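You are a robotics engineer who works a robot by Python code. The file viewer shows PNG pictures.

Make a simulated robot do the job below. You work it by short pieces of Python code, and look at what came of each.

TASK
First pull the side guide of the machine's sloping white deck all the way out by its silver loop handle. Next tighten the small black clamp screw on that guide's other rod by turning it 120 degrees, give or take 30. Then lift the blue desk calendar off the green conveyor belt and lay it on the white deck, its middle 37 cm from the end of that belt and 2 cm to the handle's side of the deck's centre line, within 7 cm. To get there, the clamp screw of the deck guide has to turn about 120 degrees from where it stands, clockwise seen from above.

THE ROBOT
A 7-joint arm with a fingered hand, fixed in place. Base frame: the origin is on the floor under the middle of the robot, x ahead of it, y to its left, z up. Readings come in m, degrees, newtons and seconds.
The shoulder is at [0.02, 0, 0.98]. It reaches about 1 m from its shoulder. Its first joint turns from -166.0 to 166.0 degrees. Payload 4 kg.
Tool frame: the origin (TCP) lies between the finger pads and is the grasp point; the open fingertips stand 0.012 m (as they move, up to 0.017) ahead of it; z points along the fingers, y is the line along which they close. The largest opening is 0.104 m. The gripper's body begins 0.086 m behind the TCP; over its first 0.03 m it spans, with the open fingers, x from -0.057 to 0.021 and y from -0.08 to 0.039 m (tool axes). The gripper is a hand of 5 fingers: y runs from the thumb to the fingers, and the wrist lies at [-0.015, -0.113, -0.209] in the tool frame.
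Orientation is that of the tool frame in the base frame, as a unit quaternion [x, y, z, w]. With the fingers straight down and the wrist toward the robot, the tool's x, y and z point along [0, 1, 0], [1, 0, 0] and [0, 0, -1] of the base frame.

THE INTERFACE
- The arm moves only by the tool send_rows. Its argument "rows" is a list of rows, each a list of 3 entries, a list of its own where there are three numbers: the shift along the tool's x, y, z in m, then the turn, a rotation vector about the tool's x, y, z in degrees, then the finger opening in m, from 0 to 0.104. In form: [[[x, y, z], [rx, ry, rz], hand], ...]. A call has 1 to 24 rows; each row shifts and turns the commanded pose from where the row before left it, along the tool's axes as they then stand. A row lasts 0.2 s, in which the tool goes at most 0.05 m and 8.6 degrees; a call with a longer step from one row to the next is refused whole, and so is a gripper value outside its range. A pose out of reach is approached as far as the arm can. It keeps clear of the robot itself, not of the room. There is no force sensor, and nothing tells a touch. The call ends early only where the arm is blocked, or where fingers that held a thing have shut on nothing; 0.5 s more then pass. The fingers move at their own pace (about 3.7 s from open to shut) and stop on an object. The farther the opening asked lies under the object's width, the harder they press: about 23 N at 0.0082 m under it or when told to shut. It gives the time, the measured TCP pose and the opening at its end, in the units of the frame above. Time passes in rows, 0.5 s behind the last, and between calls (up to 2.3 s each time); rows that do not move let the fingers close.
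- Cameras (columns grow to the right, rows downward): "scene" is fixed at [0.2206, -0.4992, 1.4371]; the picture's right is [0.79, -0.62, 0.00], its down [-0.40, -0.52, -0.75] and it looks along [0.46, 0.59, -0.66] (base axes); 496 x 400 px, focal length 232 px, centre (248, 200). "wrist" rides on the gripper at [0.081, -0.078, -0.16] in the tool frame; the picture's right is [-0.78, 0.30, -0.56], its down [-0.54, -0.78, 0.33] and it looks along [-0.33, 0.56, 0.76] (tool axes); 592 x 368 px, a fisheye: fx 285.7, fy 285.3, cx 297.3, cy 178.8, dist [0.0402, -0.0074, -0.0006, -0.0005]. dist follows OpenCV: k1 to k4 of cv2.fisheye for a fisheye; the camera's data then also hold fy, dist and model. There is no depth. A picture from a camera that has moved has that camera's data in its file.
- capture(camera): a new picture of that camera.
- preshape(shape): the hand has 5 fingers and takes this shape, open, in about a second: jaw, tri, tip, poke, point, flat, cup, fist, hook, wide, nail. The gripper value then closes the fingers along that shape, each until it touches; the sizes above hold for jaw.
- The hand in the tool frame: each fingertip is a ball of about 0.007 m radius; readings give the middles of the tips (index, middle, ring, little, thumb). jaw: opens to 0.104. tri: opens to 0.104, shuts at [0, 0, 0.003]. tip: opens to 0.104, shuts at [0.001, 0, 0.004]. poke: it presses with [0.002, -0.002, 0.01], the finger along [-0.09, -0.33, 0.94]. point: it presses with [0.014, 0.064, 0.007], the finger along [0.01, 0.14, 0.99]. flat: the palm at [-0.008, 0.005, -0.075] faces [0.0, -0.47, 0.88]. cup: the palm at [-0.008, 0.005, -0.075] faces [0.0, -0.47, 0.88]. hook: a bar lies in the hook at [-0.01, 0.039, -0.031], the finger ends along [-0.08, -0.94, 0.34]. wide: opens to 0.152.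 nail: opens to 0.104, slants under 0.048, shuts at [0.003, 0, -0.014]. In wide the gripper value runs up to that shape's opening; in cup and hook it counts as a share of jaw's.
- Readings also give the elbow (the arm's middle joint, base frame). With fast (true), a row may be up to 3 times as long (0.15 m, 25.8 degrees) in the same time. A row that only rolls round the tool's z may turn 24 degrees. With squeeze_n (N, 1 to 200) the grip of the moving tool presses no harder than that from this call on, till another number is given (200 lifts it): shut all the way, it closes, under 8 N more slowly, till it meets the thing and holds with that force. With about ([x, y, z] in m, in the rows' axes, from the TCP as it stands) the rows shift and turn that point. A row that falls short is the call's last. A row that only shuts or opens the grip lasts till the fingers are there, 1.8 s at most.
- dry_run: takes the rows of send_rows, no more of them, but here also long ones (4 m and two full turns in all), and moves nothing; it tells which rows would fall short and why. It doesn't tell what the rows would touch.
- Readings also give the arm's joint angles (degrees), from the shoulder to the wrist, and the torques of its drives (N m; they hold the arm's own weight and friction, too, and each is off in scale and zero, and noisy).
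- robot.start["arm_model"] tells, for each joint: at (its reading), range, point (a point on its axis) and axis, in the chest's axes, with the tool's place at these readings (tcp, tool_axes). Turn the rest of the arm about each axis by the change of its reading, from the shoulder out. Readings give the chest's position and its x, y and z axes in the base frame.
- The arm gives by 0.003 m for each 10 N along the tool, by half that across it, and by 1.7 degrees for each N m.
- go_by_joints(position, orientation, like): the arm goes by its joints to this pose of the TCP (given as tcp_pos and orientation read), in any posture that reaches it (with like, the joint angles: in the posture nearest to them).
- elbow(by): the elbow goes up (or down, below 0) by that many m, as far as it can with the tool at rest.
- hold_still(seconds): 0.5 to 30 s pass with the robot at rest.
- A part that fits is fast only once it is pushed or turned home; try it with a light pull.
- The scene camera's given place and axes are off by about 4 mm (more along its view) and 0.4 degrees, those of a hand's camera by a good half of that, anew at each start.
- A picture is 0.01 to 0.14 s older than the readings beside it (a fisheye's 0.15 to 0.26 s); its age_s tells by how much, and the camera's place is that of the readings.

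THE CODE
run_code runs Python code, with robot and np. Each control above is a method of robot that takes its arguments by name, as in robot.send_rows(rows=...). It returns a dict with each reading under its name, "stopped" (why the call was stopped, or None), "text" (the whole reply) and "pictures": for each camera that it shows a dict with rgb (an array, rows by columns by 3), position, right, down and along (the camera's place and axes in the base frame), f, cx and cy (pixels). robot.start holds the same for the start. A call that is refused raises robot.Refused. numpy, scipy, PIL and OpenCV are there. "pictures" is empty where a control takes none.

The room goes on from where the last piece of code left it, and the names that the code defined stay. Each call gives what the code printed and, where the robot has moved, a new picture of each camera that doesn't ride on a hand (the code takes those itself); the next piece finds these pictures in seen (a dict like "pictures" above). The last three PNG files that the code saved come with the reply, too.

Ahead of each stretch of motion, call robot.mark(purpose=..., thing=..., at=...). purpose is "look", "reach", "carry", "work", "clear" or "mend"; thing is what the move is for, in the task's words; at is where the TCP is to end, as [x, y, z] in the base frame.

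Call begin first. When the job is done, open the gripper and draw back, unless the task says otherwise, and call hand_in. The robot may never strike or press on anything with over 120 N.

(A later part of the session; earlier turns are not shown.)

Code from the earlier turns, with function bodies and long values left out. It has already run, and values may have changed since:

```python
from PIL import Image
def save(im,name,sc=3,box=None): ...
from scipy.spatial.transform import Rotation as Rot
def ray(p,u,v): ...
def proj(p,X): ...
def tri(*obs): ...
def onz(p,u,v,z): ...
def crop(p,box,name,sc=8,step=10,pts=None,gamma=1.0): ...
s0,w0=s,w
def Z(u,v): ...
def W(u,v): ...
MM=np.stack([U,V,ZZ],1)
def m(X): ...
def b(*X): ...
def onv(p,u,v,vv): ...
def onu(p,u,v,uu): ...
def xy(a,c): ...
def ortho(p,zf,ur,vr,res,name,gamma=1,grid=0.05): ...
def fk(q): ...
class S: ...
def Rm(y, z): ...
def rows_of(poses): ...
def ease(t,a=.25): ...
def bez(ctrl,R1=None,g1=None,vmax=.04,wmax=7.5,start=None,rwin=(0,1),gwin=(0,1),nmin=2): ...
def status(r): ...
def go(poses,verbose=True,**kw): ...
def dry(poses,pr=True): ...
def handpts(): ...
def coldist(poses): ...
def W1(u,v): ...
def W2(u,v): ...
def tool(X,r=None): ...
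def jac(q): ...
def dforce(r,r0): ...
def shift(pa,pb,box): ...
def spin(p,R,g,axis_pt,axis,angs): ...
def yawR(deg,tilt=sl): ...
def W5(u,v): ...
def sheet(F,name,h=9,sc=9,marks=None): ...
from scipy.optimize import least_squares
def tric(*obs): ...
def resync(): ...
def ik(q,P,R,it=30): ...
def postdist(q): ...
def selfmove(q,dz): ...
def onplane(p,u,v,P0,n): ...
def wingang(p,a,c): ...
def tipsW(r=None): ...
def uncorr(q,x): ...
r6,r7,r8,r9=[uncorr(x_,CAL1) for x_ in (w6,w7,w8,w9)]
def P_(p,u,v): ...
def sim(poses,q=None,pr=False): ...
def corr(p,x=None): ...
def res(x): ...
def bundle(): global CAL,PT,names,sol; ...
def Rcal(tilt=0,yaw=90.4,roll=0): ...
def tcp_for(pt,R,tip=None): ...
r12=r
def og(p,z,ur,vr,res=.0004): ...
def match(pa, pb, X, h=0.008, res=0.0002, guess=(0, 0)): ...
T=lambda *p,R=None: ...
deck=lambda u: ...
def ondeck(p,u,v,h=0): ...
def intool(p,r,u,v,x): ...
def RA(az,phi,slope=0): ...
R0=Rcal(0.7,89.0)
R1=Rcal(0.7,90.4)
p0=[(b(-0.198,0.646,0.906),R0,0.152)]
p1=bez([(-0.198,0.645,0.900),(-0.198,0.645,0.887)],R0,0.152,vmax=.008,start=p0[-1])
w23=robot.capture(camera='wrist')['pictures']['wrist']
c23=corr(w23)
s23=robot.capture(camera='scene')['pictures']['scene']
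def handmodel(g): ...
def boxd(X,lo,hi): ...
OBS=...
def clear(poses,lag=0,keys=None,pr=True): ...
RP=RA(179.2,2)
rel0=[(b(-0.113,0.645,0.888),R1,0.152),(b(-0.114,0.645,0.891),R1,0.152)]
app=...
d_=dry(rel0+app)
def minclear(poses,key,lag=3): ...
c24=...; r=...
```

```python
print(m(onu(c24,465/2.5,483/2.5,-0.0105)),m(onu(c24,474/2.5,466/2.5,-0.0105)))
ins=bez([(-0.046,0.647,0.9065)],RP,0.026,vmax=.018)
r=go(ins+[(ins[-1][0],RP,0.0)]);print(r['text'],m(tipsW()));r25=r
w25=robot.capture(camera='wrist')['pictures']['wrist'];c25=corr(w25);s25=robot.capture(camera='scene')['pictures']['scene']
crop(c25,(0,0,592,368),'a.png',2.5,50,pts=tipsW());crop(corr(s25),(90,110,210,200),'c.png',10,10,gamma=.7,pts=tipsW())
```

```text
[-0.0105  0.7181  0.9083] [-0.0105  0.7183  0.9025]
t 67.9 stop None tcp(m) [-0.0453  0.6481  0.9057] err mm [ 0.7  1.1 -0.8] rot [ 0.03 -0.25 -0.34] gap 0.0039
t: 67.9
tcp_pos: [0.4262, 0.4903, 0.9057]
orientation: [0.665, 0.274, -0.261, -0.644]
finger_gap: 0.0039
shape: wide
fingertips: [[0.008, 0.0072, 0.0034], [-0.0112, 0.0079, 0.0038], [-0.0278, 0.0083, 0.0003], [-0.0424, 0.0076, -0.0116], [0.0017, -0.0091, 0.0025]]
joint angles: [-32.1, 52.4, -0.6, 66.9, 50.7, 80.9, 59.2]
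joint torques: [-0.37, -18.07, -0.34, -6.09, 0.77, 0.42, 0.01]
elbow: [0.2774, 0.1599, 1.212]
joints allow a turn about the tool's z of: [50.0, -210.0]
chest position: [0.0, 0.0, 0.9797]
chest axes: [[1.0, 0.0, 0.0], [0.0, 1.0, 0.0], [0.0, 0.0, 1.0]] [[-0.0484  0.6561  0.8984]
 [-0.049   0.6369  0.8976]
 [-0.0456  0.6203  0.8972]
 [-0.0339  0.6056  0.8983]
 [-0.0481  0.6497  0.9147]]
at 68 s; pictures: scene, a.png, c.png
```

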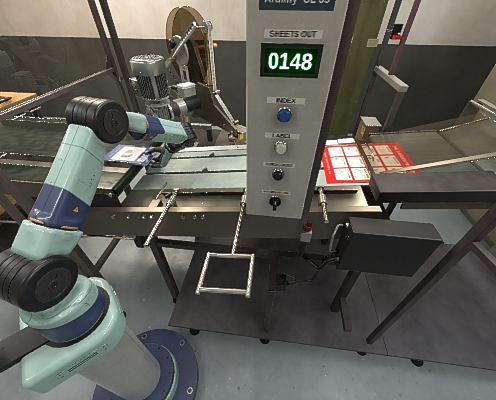

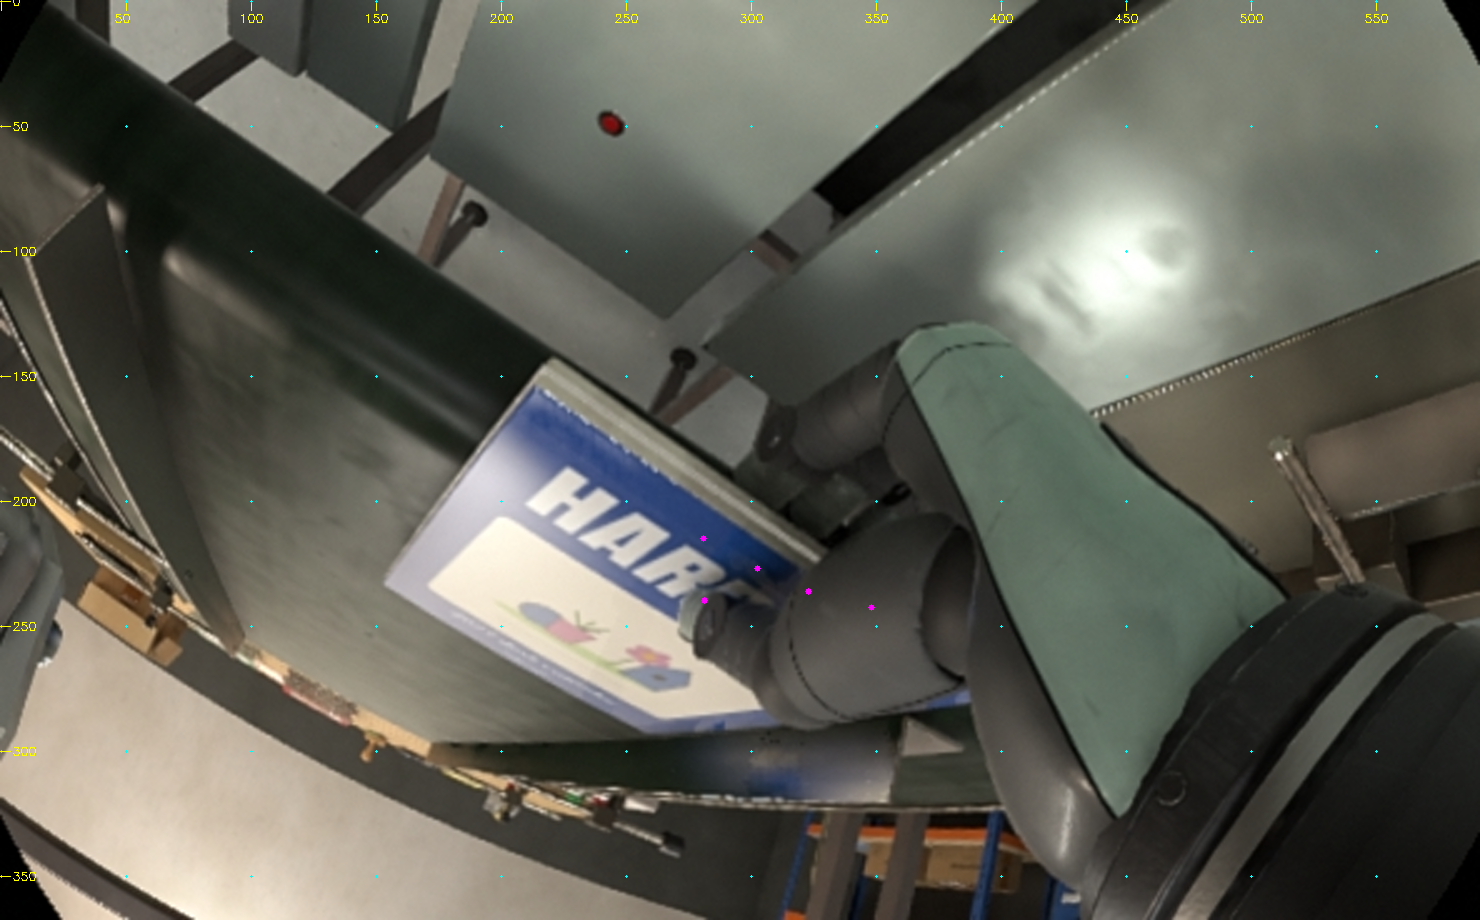

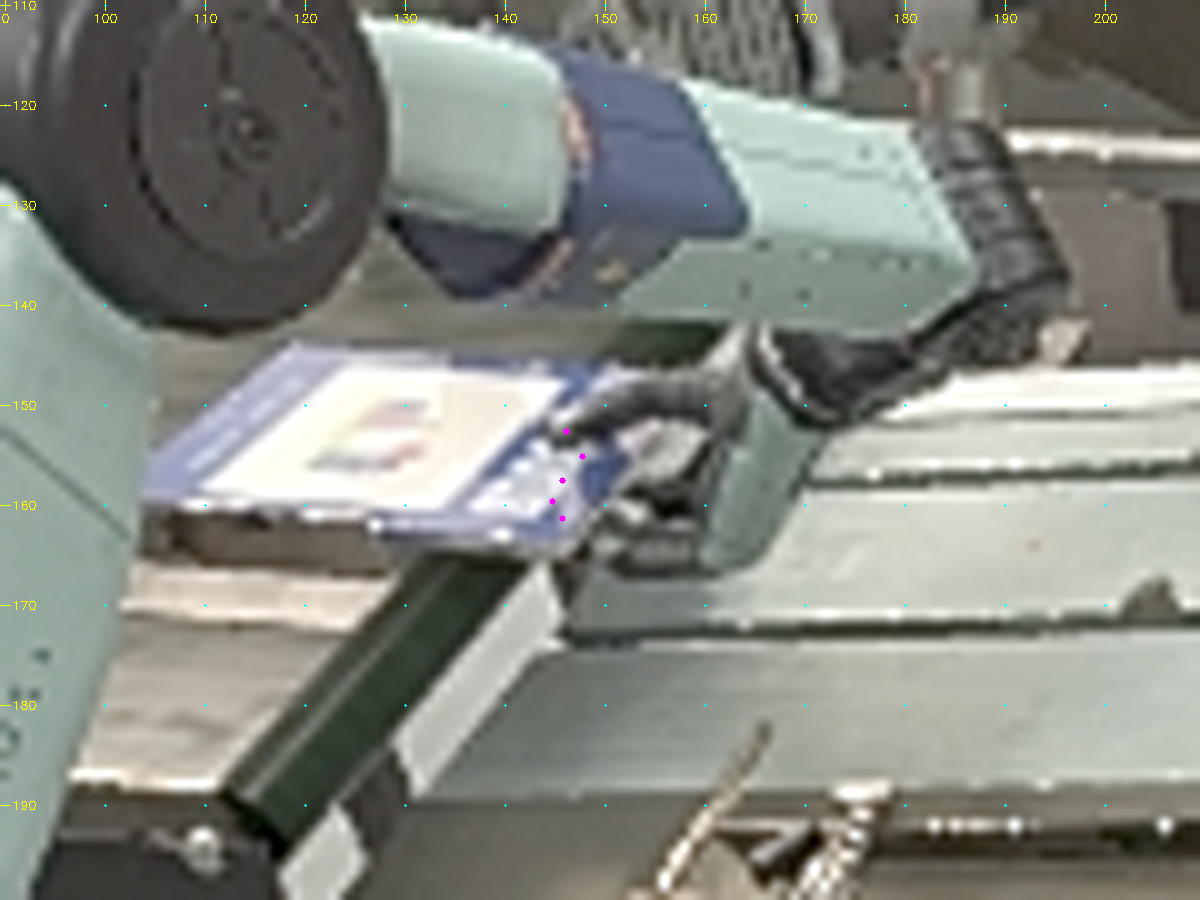

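```python
robot.mark(purpose='carry',thing='blue desk calendar',at=b(0.31,0.64,0.86).tolist())
r=go(bez([(-0.044,0.646,0.935),(-0.028,0.644,0.955)],RP,0.0,vmax=.014));print(r['text'],m(tipsW()));r26=r
w26=robot.capture(camera='wrist')['pictures']['wrist'];c26=corr(w26);s26=robot.capture(camera='scene')['pictures']['scene']
crop(c26,(0,0,592,368),'a.png',2.5,50);crop(c26,(130,120,350,320),'b.png',5,10);crop(corr(s26),(90,100,210,190),'c.png',10,10,gamma=.7,pts=tipsW())
```

```text
t 69.8 stop None tcp(m) [-0.0271  0.645   0.9552] err mm [0.9 1.  0.2] rot [ 0.07 -0.08 -0.01] gap 0.0034
t: 69.8
tcp_pos: [0.4369, 0.4752, 0.9552]
orientation: [0.666, 0.271, -0.262, -0.644]
finger_gap: 0.0034
shape: wide
fingertips: [[0.008, 0.0072, 0.0034], [-0.0112, 0.0078, 0.0029], [-0.028, 0.0064, 0.0], [-0.0415, 0.0059, -0.0132], [0.0018, -0.0103, 0.0038]]
joint angles: [-30.4, 49.0, -0.8, 64.8, 49.6, 85.7, 62.6]
joint torques: [-0.29, -18.52, 0.36, -6.73, 1.06, 0.53, -0.09]
elbow: [0.2665, 0.1463, 1.2274]
joints allow a turn about the tool's z of: [40.0, -210.0]
chest position: [0.0, 0.0, 0.9797]
chest axes: [[1.0, 0.0, 0.0], [0.0, 1.0, 0.0], [0.0, 0.0, 1.0]] [[-0.0301  0.653   0.9479]
 [-0.0299  0.6338  0.9473]
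 [-0.0272  0.617   0.9488]
 [-0.0142  0.6033  0.9497]
 [-0.0312  0.6468  0.9654]]
at 70 s; pictures: scene, a.png, b.png, c.png
```

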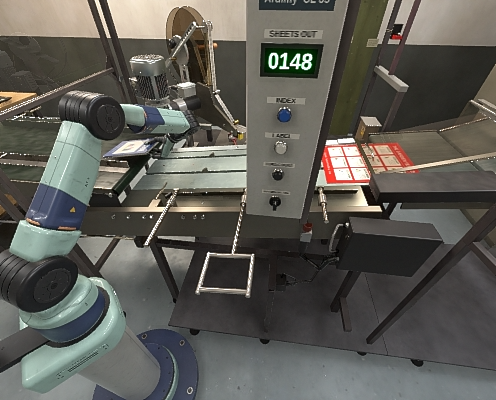

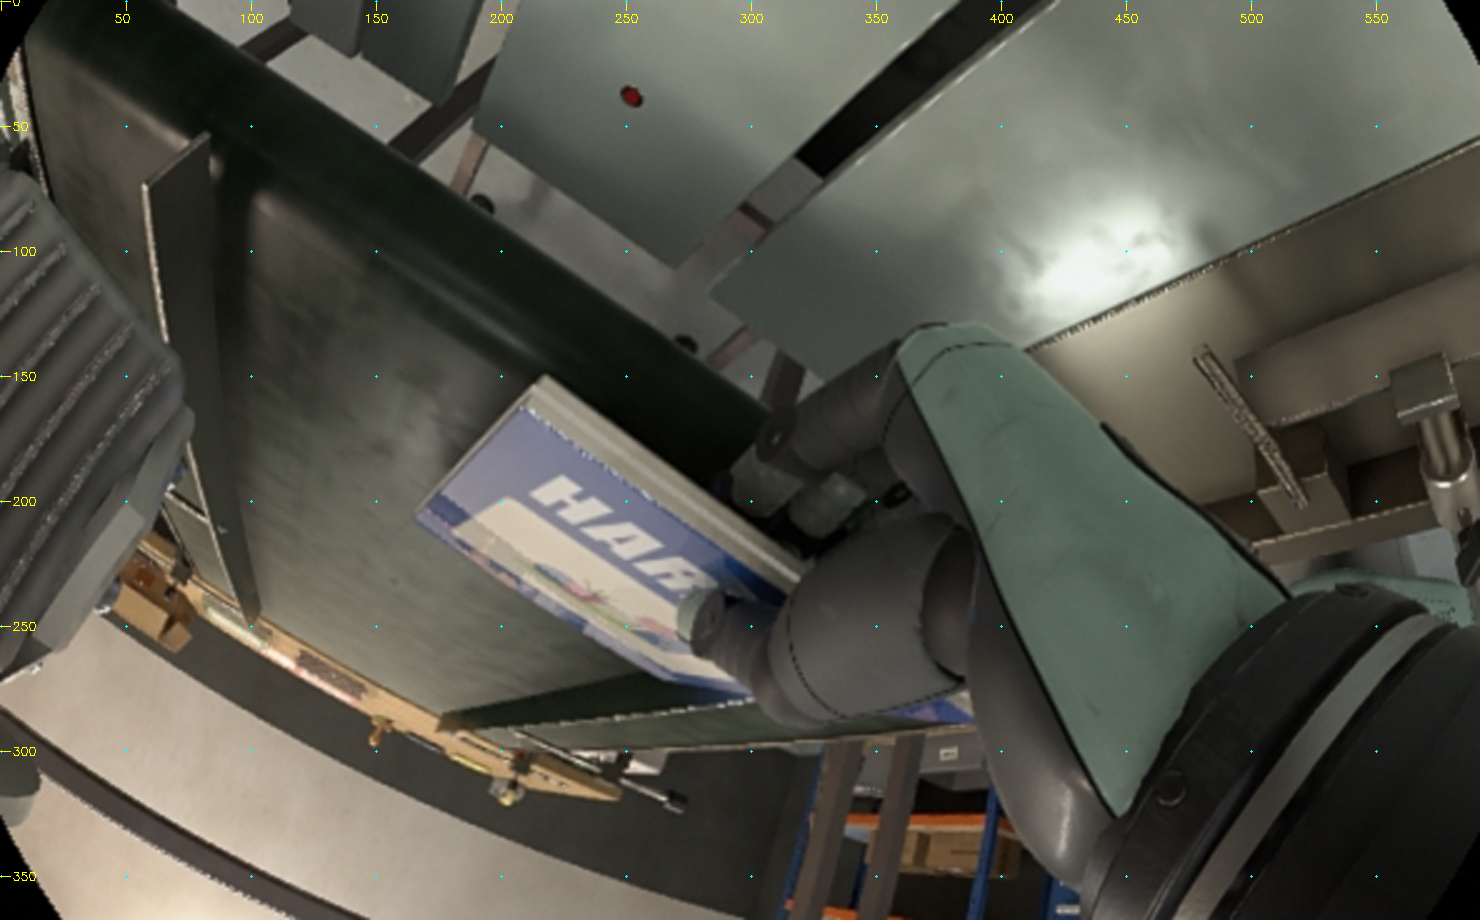

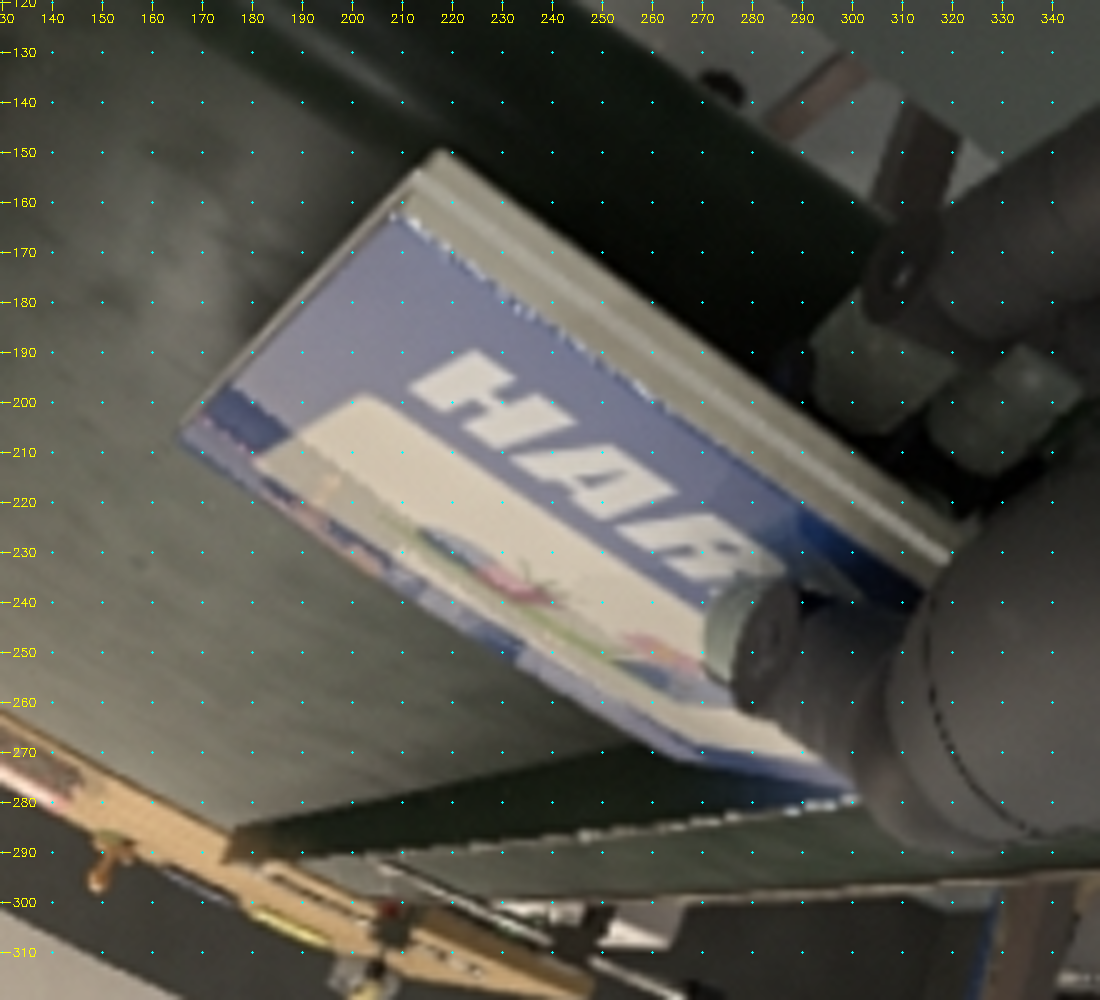

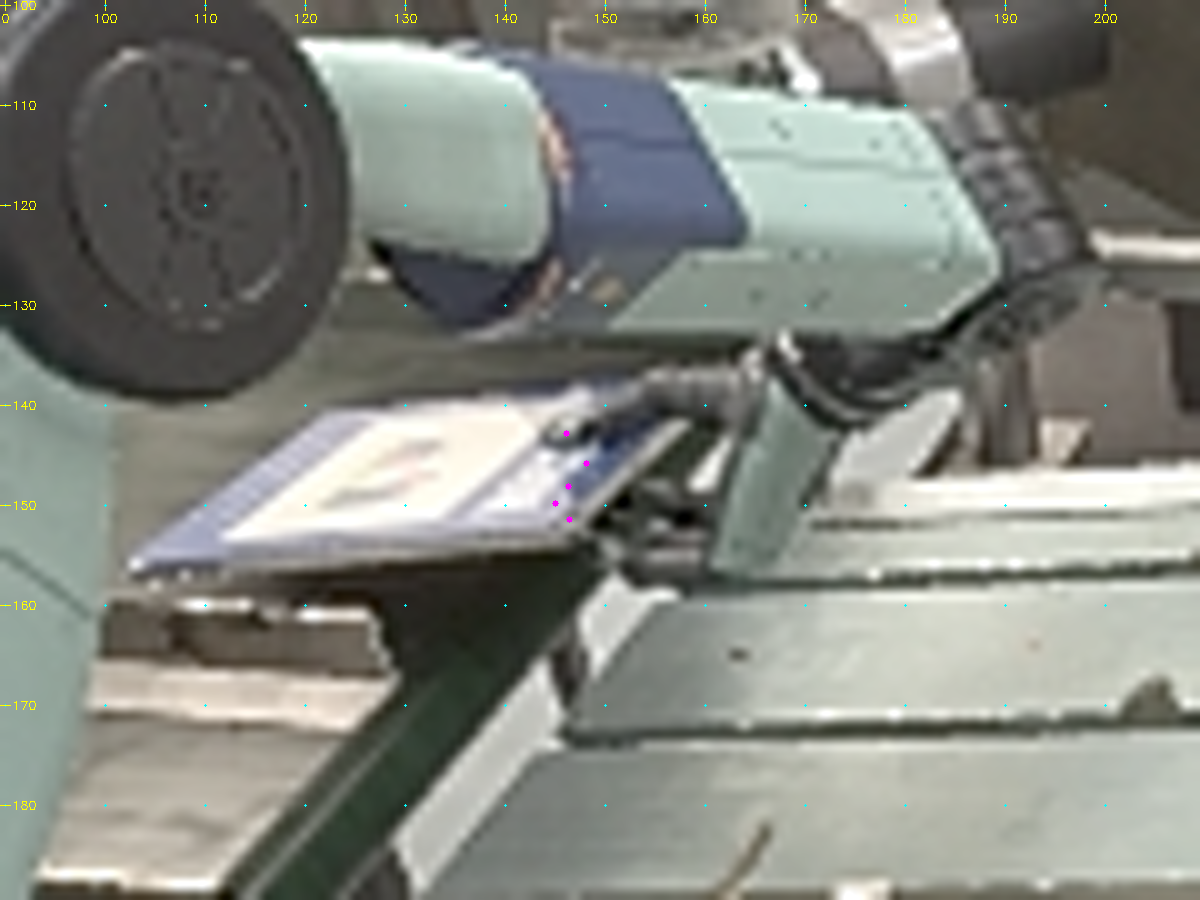

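```python
CP={'FL':(-.105,.075,0),'FR':(.105,.075,0),'NL':(-.105,-.075,0),'NR':(.105,-.075,0),'H':(.0554,.0576,0),'flower':(.0014,-.0144,0),'FRb':(.105,.075,-.006)}
def fitcal(obs,c0_,yaw0=0):
    def f(x):
        R=Rot.from_rotvec(x[3:]);return np.concatenate([proj(p,b(x[:3]+R.apply(CP[k])))[0]-(u,v) for p,k,u,v in obs])
    so=least_squares(f,np.r_[c0_,0,0,np.radians(yaw0)],x_scale=.01);return so.x[:3],Rot.from_rotvec(so.x[3:]),so.fun
cc,cR,e=fitcal([(c26,'FL',165.3,207),(c26,'FR',208.5,162),(c26,'NL',266,271.5),(c26,'H',211,197),(c26,'FRb',217.5,149),(corr(s26),'NL',101.5,156),(corr(s26),'NR',145.8,152.3),(corr(s26),'FL',121,140.5)],(-.1,.645,.95))
print(cc,cR.as_euler('ZYX',degrees=True),e.round(1))
box=np.array([(a,c_,z) for a in np.linspace(-.105,.105,8) for c_ in np.linspace(-.075,.075,7) for z in (0,-.006)])
CT=tool((cc+cR.apply(box))@MM.T,r26);CC=tool(b(cc),r26);print(CC,CT[[1,13,-13,-1]])
OBS['lug1']=((.17,.662,.81),(.217,.68,.85));OBS['lug2']=((.17,.803,.81),(.217,.822,.85))
def calclear(poses):
    for P,R,g in poses:
        X=m(P+R.apply(CT));print(m(P).round(3),{k:int(1000*boxd(X,*OBS[k]).min()) for k in OBS if k!='cal'},'deck',int(1000*(X[:,2]-deck(X[:,0])).min()))
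RH=RA(90.4,10,6.7);hov=np.array([0.315,0.640,deck(0.315)+0.078])
car=bez([(0.10,0.63,0.985),(0.30,0.605,0.975),hov],RH,0.0,rwin=(.22,.92),wmax=7.5,vmax=.03)
print(len(car));calclear(car);clear(car[-8:],keys=['col','label']);sim(car);dry(car)
```

```text
[-0.0946  0.6438  0.9499] [ -1.8195 -10.4792  -2.7592] [-0.2  0.8  1.  -1.5  0.  -0.1  1.  -1.2 -1.6  2.2  0.3 -0.5 -0.5 -0.9
  1.5  0.1]
[-0.002   0.003   0.0677] [[-0.0753  0.021   0.1726]
 [ 0.0745  0.0282  0.1686]
 [-0.0792 -0.0103 -0.0351]
 [ 0.0705 -0.003  -0.039 ]]
23
[-0.026  0.644  0.955] {'belt': 21, 'rail': 26, 'motor': 68, 'label': 189, 'col': 451, 'lug1': 192, 'lug2': 210} deck 147
[-0.021  0.643  0.957] {'belt': 22, 'rail': 26, 'motor': 69, 'label': 185, 'col': 446, 'lug1': 189, 'lug2': 207} deck 147
[-0.012  0.642  0.959] {'belt': 24, 'rail': 25, 'motor': 69, 'label': 180, 'col': 437, 'lug1': 183, 'lug2': 202} deck 148
[0.001 0.641 0.961] {'belt': 26, 'rail': 24, 'motor': 70, 'label': 173, 'col': 424, 'lug1': 174, 'lug2': 196} deck 149
[0.017 0.639 0.964] {'belt': 29, 'rail': 23, 'motor': 72, 'label': 164, 'col': 408, 'lug1': 164, 'lug2': 188} deck 150
[0.037 0.637 0.966] {'belt': 32, 'rail': 21, 'motor': 73, 'label': 156, 'col': 388, 'lug1': 153, 'lug2': 180} deck 150
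[0.058 0.635 0.968] {'belt': 33, 'rail': 26, 'motor': 69, 'label': 150, 'col': 370, 'lug1': 142, 'lug2': 172} deck 148
[0.079 0.632 0.97 ] {'belt': 32, 'rail': 42, 'motor': 52, 'label': 151, 'col': 359, 'lug1': 132, 'lug2': 170} deck 143
[0.1   0.63  0.971] {'belt': 34, 'rail': 63, 'motor': 39, 'label': 147, 'col': 347, 'lug1': 127, 'lug2': 164} deck 137
[0.121 0.628 0.971] {'belt': 34, 'rail': 87, 'motor': 31, 'label': 135, 'col': 330, 'lug1': 121, 'lug2': 151} deck 131
[0.143 0.627 0.971] {'belt': 40, 'rail': 114, 'motor': 47, 'label': 113, 'col': 309, 'lug1': 115, 'lug2': 132} deck 124
[0.164 0.625 0.97 ] {'belt': 59, 'rail': 143, 'motor': 68, 'label': 84, 'col': 284, 'lug1': 107, 'lug2': 107} deck 116
[0.185 0.624 0.968] {'belt': 85, 'rail': 173, 'motor': 82, 'label': 52, 'col': 259, 'lug1': 99, 'lug2': 81} deck 108
[0.206 0.623 0.966] {'belt': 116, 'rail': 202, 'motor': 90, 'label': 43, 'col': 236, 'lug1': 93, 'lug2': 67} deck 99
[0.227 0.622 0.962] {'belt': 150, 'rail': 231, 'motor': 105, 'label': 41, 'col': 213, 'lug1': 85, 'lug2': 63} deck 90
[0.248 0.622 0.958] {'belt': 187, 'rail': 256, 'motor': 134, 'label': 41, 'col': 193, 'lug1': 77, 'lug2': 59} deck 80
[0.268 0.623 0.951] {'belt': 226, 'rail': 276, 'motor': 171, 'label': 44, 'col': 175, 'lug1': 72, 'lug2': 53} deck 68
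[0.286 0.626 0.943] {'belt': 264, 'rail': 291, 'motor': 210, 'label': 48, 'col': 161, 'lug1': 66, 'lug2': 40} deck 56
[0.3   0.629 0.934] {'belt': 288, 'rail': 302, 'motor': 238, 'label': 52, 'col': 153, 'lug1': 61, 'lug2': 29} deck 44
[0.308 0.633 0.925] {'belt': 295, 'rail': 311, 'motor': 248, 'label': 51, 'col': 153, 'lug1': 56, 'lug2': 27} deck 34
[0.313 0.637 0.918] {'belt': 299, 'rail': 316, 'motor': 254, 'label': 50, 'col': 155, 'lug1': 51, 'lug2': 27} deck 26
[0.315 0.639 0.913] {'belt': 300, 'rail': 318, 'motor': 256, 'label': 51, 'col': 157, 'lug1': 48, 'lug2': 27} deck 22
[0.315 0.64  0.912] {'belt': 301, 'rail': 319, 'motor': 257, 'label': 51, 'col': 158, 'lug1': 47, 'lug2': 28} deck 20
[0.248 0.622 0.958] 0.0 {'col': 65, 'label': 210, 'deck': 105, 'guide': 79}
[0.268 0.623 0.951] 0.0 {'col': 56, 'label': 210, 'deck': 98, 'guide': 74}
[0.286 0.626 0.943] 0.0 {'col': 51, 'label': 207, 'deck': 88, 'guide': 68}
[0.3   0.629 0.934] 0.0 {'col': 52, 'label': 204, 'deck': 78, 'guide': 64}
[0.308 0.633 0.925] 0.0 {'col': 45, 'label': 200, 'deck': 69, 'guide': 60}
[0.313 0.637 0.918] 0.0 {'col': 43, 'label': 196, 'deck': 61, 'guide': 58}
[0.315 0.639 0.913] 0.0 {'col': 43, 'label': 194, 'deck': 56, 'guide': 57}
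[0.315 0.64  0.912] 0.0 {'col': 43, 'label': 193, 'deck': 55, 'guide': 57}
min post dist 0.37 end q [-26.  36. -17.  93.  71.  26.  89.] elbow [0.088 0.223 1.288] wrist [0.284 0.454 1.057]
every row is in reach
at 70 s; pictures: scene
```

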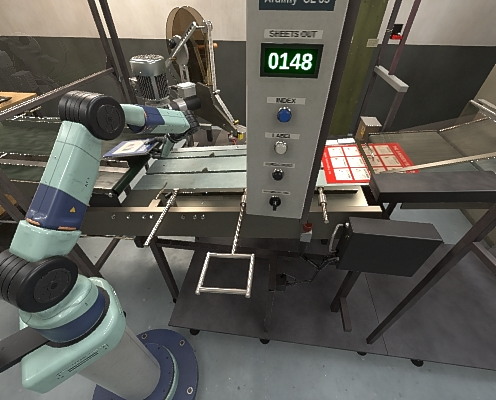

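```python
car=bez([(0.10,0.62,0.99),(0.30,0.595,0.98),hov],RH,0.0,rwin=(.27,.95),wmax=7.6,vmax=.03)
print(len(car));calclear(car[4:20:2]);d_=dry(car)
if 'every row' in d_['text']:
    robot.mark(purpose='carry',thing='blue desk calendar',at=b(0.317,0.65,0.856).tolist())
    r=go(car);print(r['text'],m(tipsW()));r27=r
    w27=robot.capture(camera='wrist')['pictures']['wrist'];c27=corr(w27);s27=robot.capture(camera='scene')['pictures']['scene']
    X=np.array(r['tcp_pos'])+Rot.from_quat(r['orientation']).apply(CT[[0,12,-14,-2]])
    crop(c27,(0,0,592,368),'a.png',2.5,50,pts=X);crop(corr(s27),(140,100,270,210),'c.png',9,10,gamma=.7,pts=X)
```

```text
24
[0.013 0.637 0.964] {'belt': 30, 'rail': 21, 'motor': 74, 'label': 168, 'col': 411, 'lug1': 168, 'lug2': 192} deck 151
[0.052 0.631 0.97 ] {'belt': 36, 'rail': 17, 'motor': 79, 'label': 155, 'col': 372, 'lug1': 148, 'lug2': 179} deck 152
[0.093 0.625 0.974] {'belt': 36, 'rail': 35, 'motor': 62, 'label': 155, 'col': 342, 'lug1': 131, 'lug2': 173} deck 146
[0.134 0.62  0.975] {'belt': 40, 'rail': 81, 'motor': 37, 'label': 139, 'col': 315, 'lug1': 120, 'lug2': 154} deck 134
[0.175 0.617 0.973] {'belt': 69, 'rail': 139, 'motor': 78, 'label': 88, 'col': 272, 'lug1': 107, 'lug2': 110} deck 119
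[0.216 0.615 0.968] {'belt': 123, 'rail': 202, 'motor': 102, 'label': 52, 'col': 225, 'lug1': 91, 'lug2': 70} deck 101
[0.256 0.616 0.959] {'belt': 190, 'rail': 260, 'motor': 140, 'label': 47, 'col': 185, 'lug1': 76, 'lug2': 62} deck 80
[0.292 0.623 0.942] {'belt': 262, 'rail': 297, 'motor': 208, 'label': 48, 'col': 158, 'lug1': 63, 'lug2': 43} deck 55
every row is in reach
t 75.0 stop None tcp(m) [0.3164 0.6401 0.9117] err mm [ 1.4  0.1 -0.2] rot [-0.14 -0.33  0.28] gap 0.0034
t: 75.0
tcp_pos: [0.6764, 0.2289, 0.9117]
orientation: [0.723, -0.256, 0.281, -0.577]
finger_gap: 0.0034
shape: wide
fingertips: [[0.005, 0.0076, 0.0041], [-0.0118, 0.0072, 0.003], [-0.028, 0.0046, -0.0015], [-0.0415, 0.0059, -0.0132], [0.0004, -0.0118, 0.0024]]
joint angles: [-26.1, 36.1, -17.8, 93.0, 71.4, 27.7, 88.3]
joint torques: [-0.64, -15.63, -2.21, -6.85, 0.44, -0.05, -0.1]
elbow: [0.222, 0.1, 1.2876]
joints allow a turn about the tool's z of: [260.0, -10.0]
chest position: [0.0, 0.0, 0.9797]
chest axes: [[1.0, 0.0, -0.0001], [0.0, 1.0, 0.0], [0.0001, 0.0, 1.0]] [[0.3223 0.6429 0.9041]
 [0.3055 0.6417 0.9028]
 [0.2891 0.6375 0.9044]
 [0.2757 0.6256 0.9037]
 [0.3155 0.6446 0.9229]]
at 75 s; pictures: scene, a.png, c.png
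```

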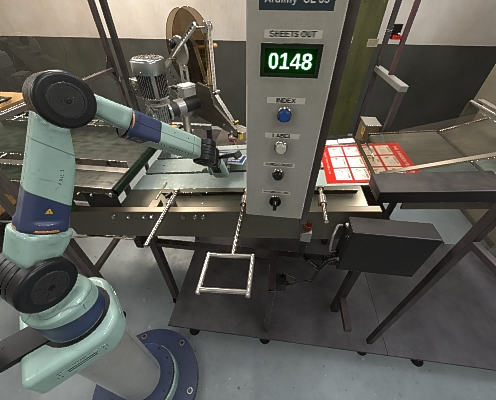

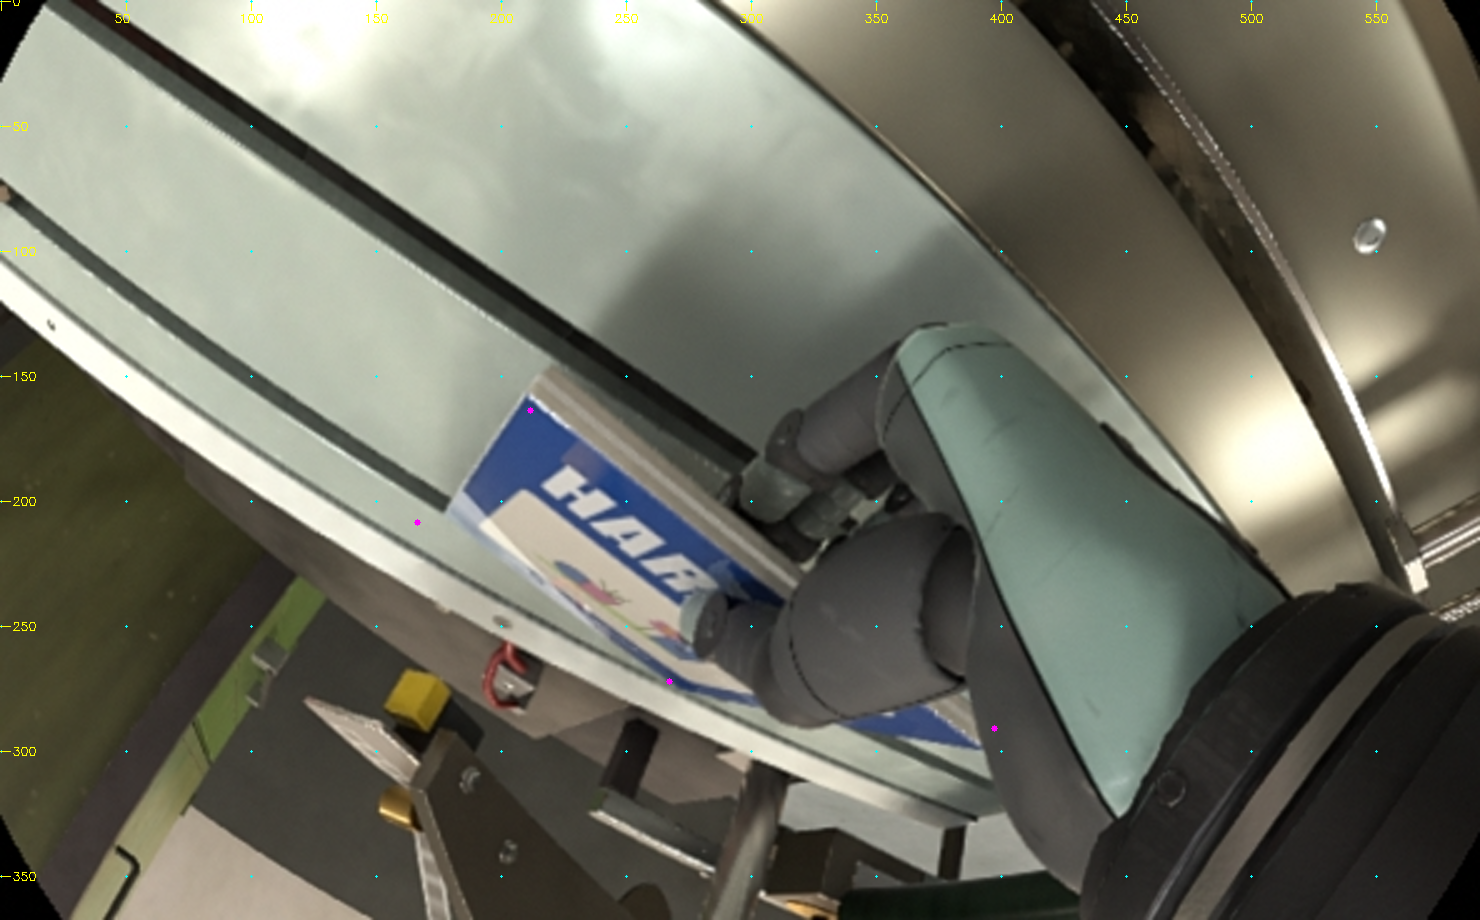

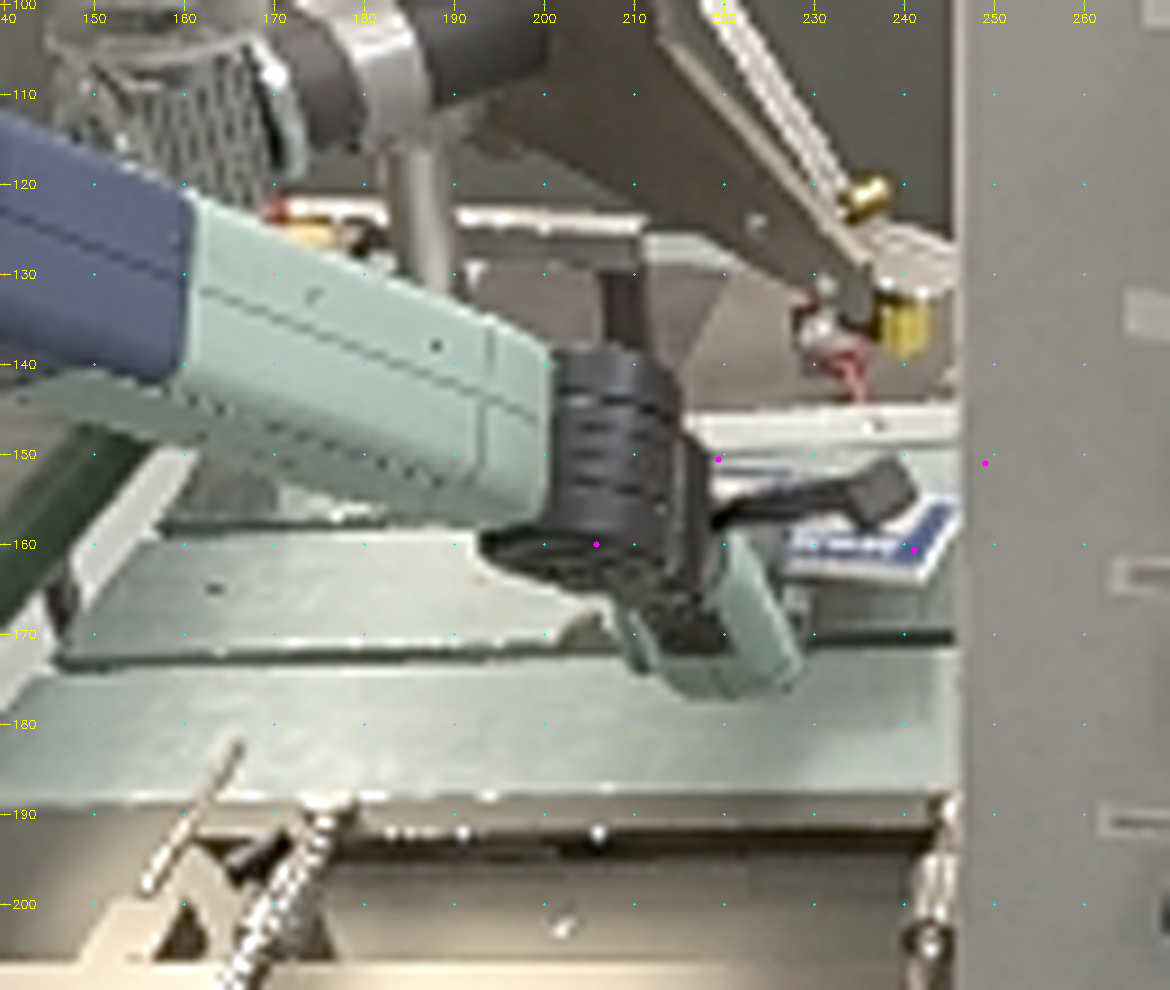

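```python
Q=lambda u,v:(u/2.5-.5,v/2.5-.5)
cc,cR,e=fitcal([(c27,'FL',*Q(446,514)),(c27,'FR',*Q(528,393)),(c27,'NL',*Q(682,690)),(c27,'H',*Q(541,485)),(c27,'FRb',*Q(549,364)),(c27,'NR',*Q(996,752)),(corr(s27),'FR',241.8,162.7)],(.315,.70,.89),-90)
print(cc,cR.as_euler('ZYX',degrees=True),e.round(1))
CT=tool((cc+cR.apply(box))@MM.T,r27);CC=tool(b(cc),r27);print(CC,(cc+cR.apply(box))[[1,13,-13,-1]])
print('white',tric(W(676,557),P_(w27,1370,235)),ondeck(c27,*Q(900,160)),ondeck(c27,*Q(400,200)),ondeck(c27,*Q(400,258)),ondeck(c27,*Q(250,380)),ondeck(c27,*Q(400,560)))
```

```text
[0.313  0.7036 0.8959] [-89.7933 -20.5198  -1.2537] [-1.2 -0.   0.5 -1.4  1.   0.2  0.9 -0.7 -0.7  1.6 -0.3  0.2  0.  -1.1]
[-0.0044  0.0039  0.0653] [[0.2375 0.8002 0.855 ]
 [0.3875 0.7996 0.8519]
 [0.2382 0.6035 0.9286]
 [0.3882 0.6029 0.9255]]
white (array([0.2493, 0.4556, 0.8279]), [0.0004, 0.0004]) [0.3549 0.5502 0.8386] [0.465  0.6652 0.8516] [0.4566 0.6884 0.8506] [0.507  0.8222 0.8565] [0.3927 0.9078 0.843 ]
at 75 s; pictures: none, as the robot has not moved
```

```python
RL=RA(90.4,18,6.7);PL=np.array([0.318,0.644,deck(0.318)+0.0225])
low=bez([PL],RL,0.0,vmax=.011)
clear(low,keys=['col']);sim(low)
def ftip(g): return np.array([0,max(g,0.003)/2+0.0068,0.004])
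F0=m(b(PL)+RL.apply(ftip(0)));print(F0,F0[2]-deck(F0[0]))
rel=[]
for g,phi,dv,h in [(.012,19,0,.014),(.017,21,.001,.0135),(.022,24,.003,.013),(.027,28,.007,.0125),(.032,33,.012,.012),(.037,38,.018,.011),(.042,43,.024,.0105),(.047,47,.030,.010),(.052,49,.036,.0095),(.056,50,.041,.009),(.06,50,.045,.009),(.06,50,.049,.009),(.06,50,.053,.009),(.06,50,.058,.009),(.06,50,.063,.009)]:
    R=RA(90.4,phi,6.7);rel.append((b(F0[0],F0[1]-dv,deck(F0[0])+h)-R.apply(ftip(g)),R,g))
clear(rel,keys=['col']);sim(low+rel);d_=dry(low+rel)
if 'every row' in d_['text']:
    r=go(low);print(r['text'],m(tipsW()),dforce(r,r27).round(1));r28=r
    w28=robot.capture(camera='wrist')['pictures']['wrist'];c28=corr(w28);s28=robot.capture(camera='scene')['pictures']['scene']
    crop(c28,(0,0,592,368),'a.png',2.5,50);crop(corr(s28),(140,100,270,210),'c.png',9,10,gamma=.7)
```

```text
[0.315 0.64  0.909] 0.0 {'col': 43, 'deck': 52, 'guide': 56}
[0.316 0.641 0.9  ] 0.0 {'col': 45, 'deck': 44, 'guide': 53}
[0.316 0.642 0.89 ] 0.0 {'col': 47, 'deck': 35, 'guide': 51}
[0.317 0.642 0.879] 0.0 {'col': 49, 'deck': 25, 'guide': 50}
[0.317 0.643 0.869] 0.0 {'col': 51, 'deck': 16, 'guide': 50}
[0.318 0.644 0.86 ] 0.0 {'col': 53, 'deck': 8, 'guide': 51}
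[0.318 0.644 0.857] 0.0 {'col': 54, 'deck': 5, 'guide': 51}
min post dist 0.368 end q [-31.  42. -23.  89.  63.  29.  99.] elbow [0.076 0.264 1.259] wrist [0.284 0.48  1.026]
[0.3191 0.6452 0.8476] 0.013306826514181469
[0.317 0.646 0.862] 0.012 {'col': 57, 'deck': 6, 'guide': 53}
[0.317 0.646 0.863] 0.017 {'col': 61, 'deck': 5, 'guide': 53}
[0.317 0.646 0.865] 0.022 {'col': 67, 'deck': 5, 'guide': 55}
[0.317 0.644 0.867] 0.027 {'col': 74, 'deck': 4, 'guide': 56}
[0.317 0.642 0.867] 0.032 {'col': 83, 'deck': 4, 'guide': 58}
[0.316 0.64  0.868] 0.037 {'col': 93, 'deck': 3, 'guide': 61}
[0.316 0.637 0.868] 0.042 {'col': 103, 'deck': 2, 'guide': 65}
[0.316 0.635 0.868] 0.047 {'col': 112, 'deck': 2, 'guide': 69}
[0.316 0.631 0.868] 0.052 {'col': 114, 'deck': 2, 'guide': 69}
[0.316 0.628 0.869] 0.056 {'col': 114, 'deck': 1, 'guide': 68}
[0.316 0.626 0.87 ] 0.06 {'col': 112, 'deck': 1, 'guide': 67}
[0.316 0.622 0.87 ] 0.06 {'col': 109, 'deck': 1, 'guide': 64}
[0.316 0.618 0.87 ] 0.06 {'col': 105, 'deck': 1, 'guide': 61}
[0.316 0.613 0.87 ] 0.06 {'col': 101, 'deck': 1, 'guide': 57}
[0.316 0.608 0.87 ] 0.06 {'col': 97, 'deck': 1, 'guide': 52}
min post dist 0.315 end q [-45.  51. -46.  72.  33.  65. 135.] elbow [0.015 0.309 1.219] wrist [0.274 0.56  1.1  ]
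every row is in reach
t 76.9 stop None tcp(m) [0.3187 0.643  0.8682] err mm [ 0.7 -1.  11.5] rot [-0.76  0.13  0.28] gap 0.001
t: 76.9
tcp_pos: [0.68, 0.2293, 0.8682]
orientation: [0.763, -0.279, 0.264, -0.52]
finger_gap: 0.001
shape: wide
fingertips: [[0.005, 0.0076, 0.0041], [-0.0112, 0.0065, 0.0048], [-0.0266, 0.0054, -0.0001], [-0.0415, 0.0065, -0.013], [0.0004, -0.0107, 0.0032]]
joint angles: [-32.2, 42.0, -25.1, 88.5, 60.5, 30.8, 102.7]
joint torques: [1.26, -1.71, -1.98, 1.69, -0.88, 0.23, -0.03]
elbow: [0.2363, 0.1355, 1.2592]
joints allow a turn about the tool's z of: [250.0, -360.0]
chest position: [0.0006, -0.0007, 0.9797]
chest axes: [[1.0, 0.0, 0.0007], [0.0, 1.0, 0.0001], [-0.0007, -0.0001, 1.0]] [[0.3246 0.6444 0.8603]
 [0.3084 0.6454 0.8593]
 [0.2928 0.6411 0.8602]
 [0.2777 0.6284 0.8616]
 [0.318  0.6494 0.8773]] [  3.8   0.8 -20.7]
at 77 s; pictures: scene, a.png, c.png
```

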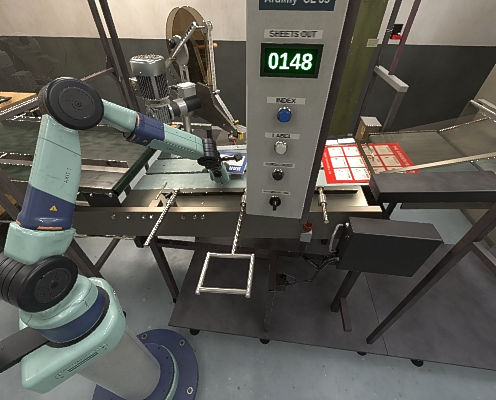

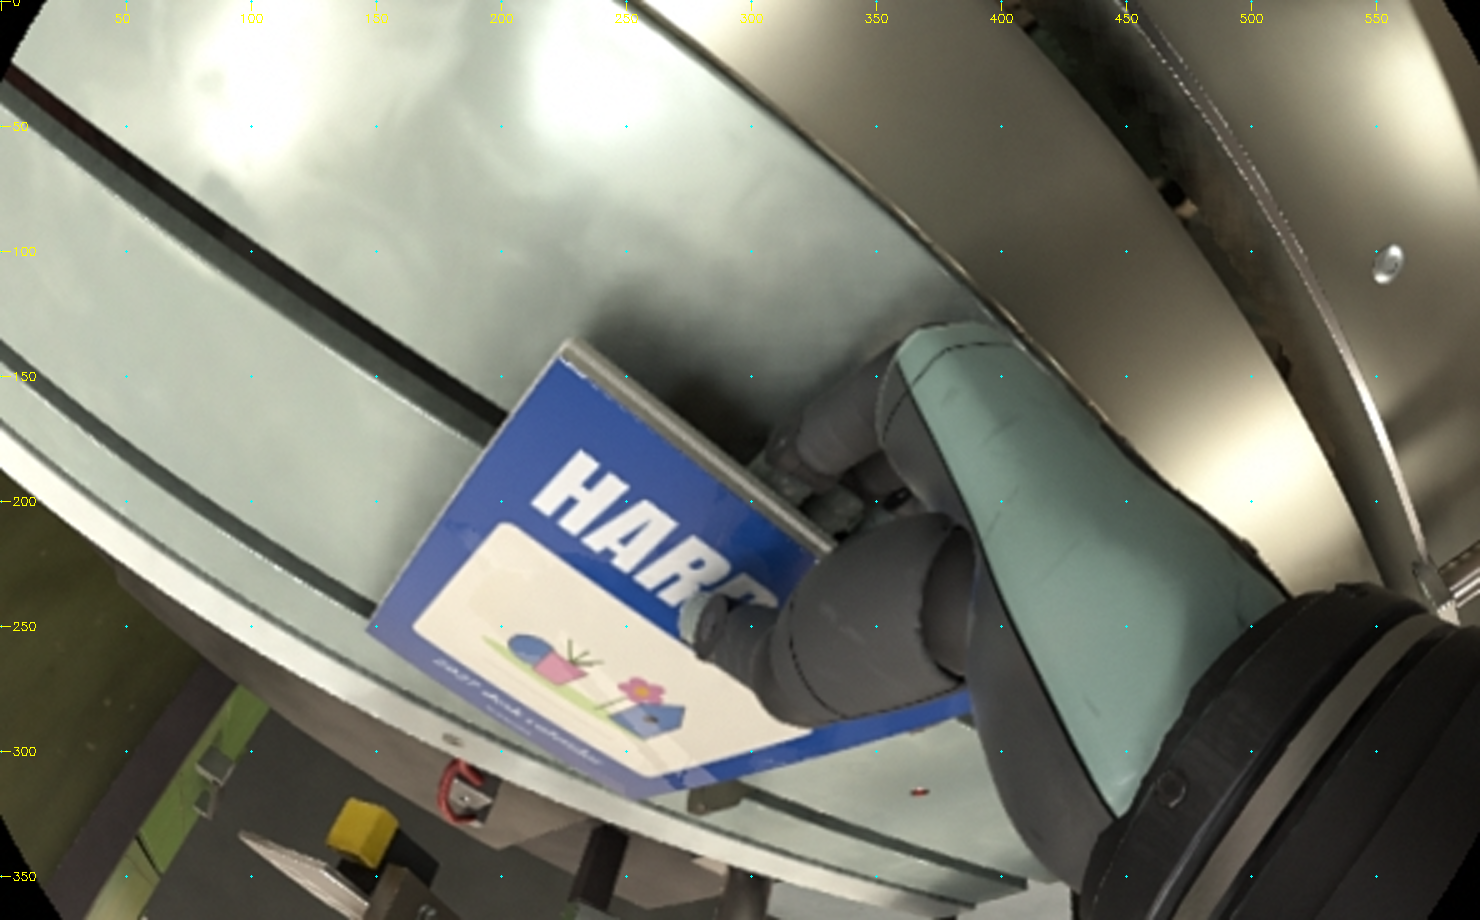

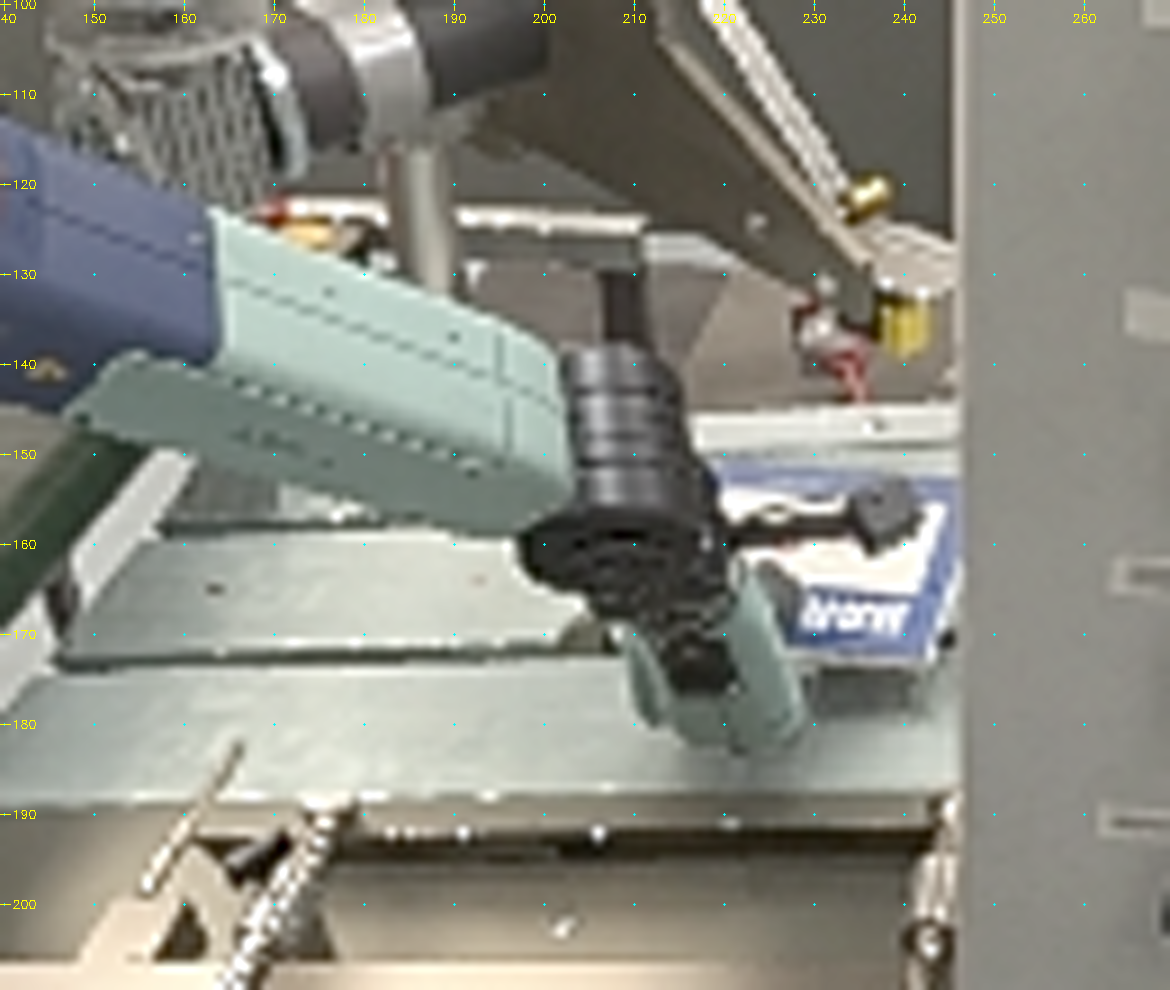

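```python
ims=[ortho(p,deck,(.38,.52),(.52,.94),.0004,None,.9,.02) for p in (corr(w0),corr(r7),c27,c28)]
Image.fromarray(np.hstack(ims)).save('a.png')
cc,cR,e=fitcal([(c28,'FL',*Q(364,630)),(c28,'FR',*Q(558,355)),(c28,'NL',*Q(637,800)),(c28,'H',*Q(530,503)),(c28,'FRb',*Q(574,336)),(c28,'flower',*Q(641,690)),(corr(s28),'FR',243,172.3)],(.315,.70,.86),-90)
X=(cc+cR.apply(box))[[1,13,-13,-1]]
print(cc,cR.as_euler('ZYX',degrees=True),e.round(1));print(X,X[:,2]-deck(X[:,0]))
J=jac(r28['joint angles']);dt=np.array(r28['joint torques'])-np.array(r27['joint torques']);Wr=np.linalg.lstsq(J.T,dt,rcond=None)[0];print(m(Wr[:3]),m(Wr[3:]))
crop(corr(s26),(135,125,180,165),'c.png',24,5,gamma=.6,pts=np.array(r26['tcp_pos'])+Rot.from_quat(r26['orientation']).apply(handmodel(0)[:16,:3]))
```

```text
[0.3153 0.7128 0.8654] [-90.7441  -7.456    0.2424] [ 0.   0.1  0.3 -0.7 -1.1 -0.1  0.5 -0.5 -1.1  0.9  1.2  0.3 -0.7 -0.6]
[[0.2417 0.817  0.8455]
 [0.3917 0.8152 0.8461]
 [0.239  0.6088 0.8728]
 [0.389  0.607  0.8734]] [0.0203 0.0032 0.0479 0.0308]
[  2.6124  -0.2913 -21.5369] [ 0.6421 -0.5758 -0.2374]
at 77 s; pictures: a.png, c.png
```

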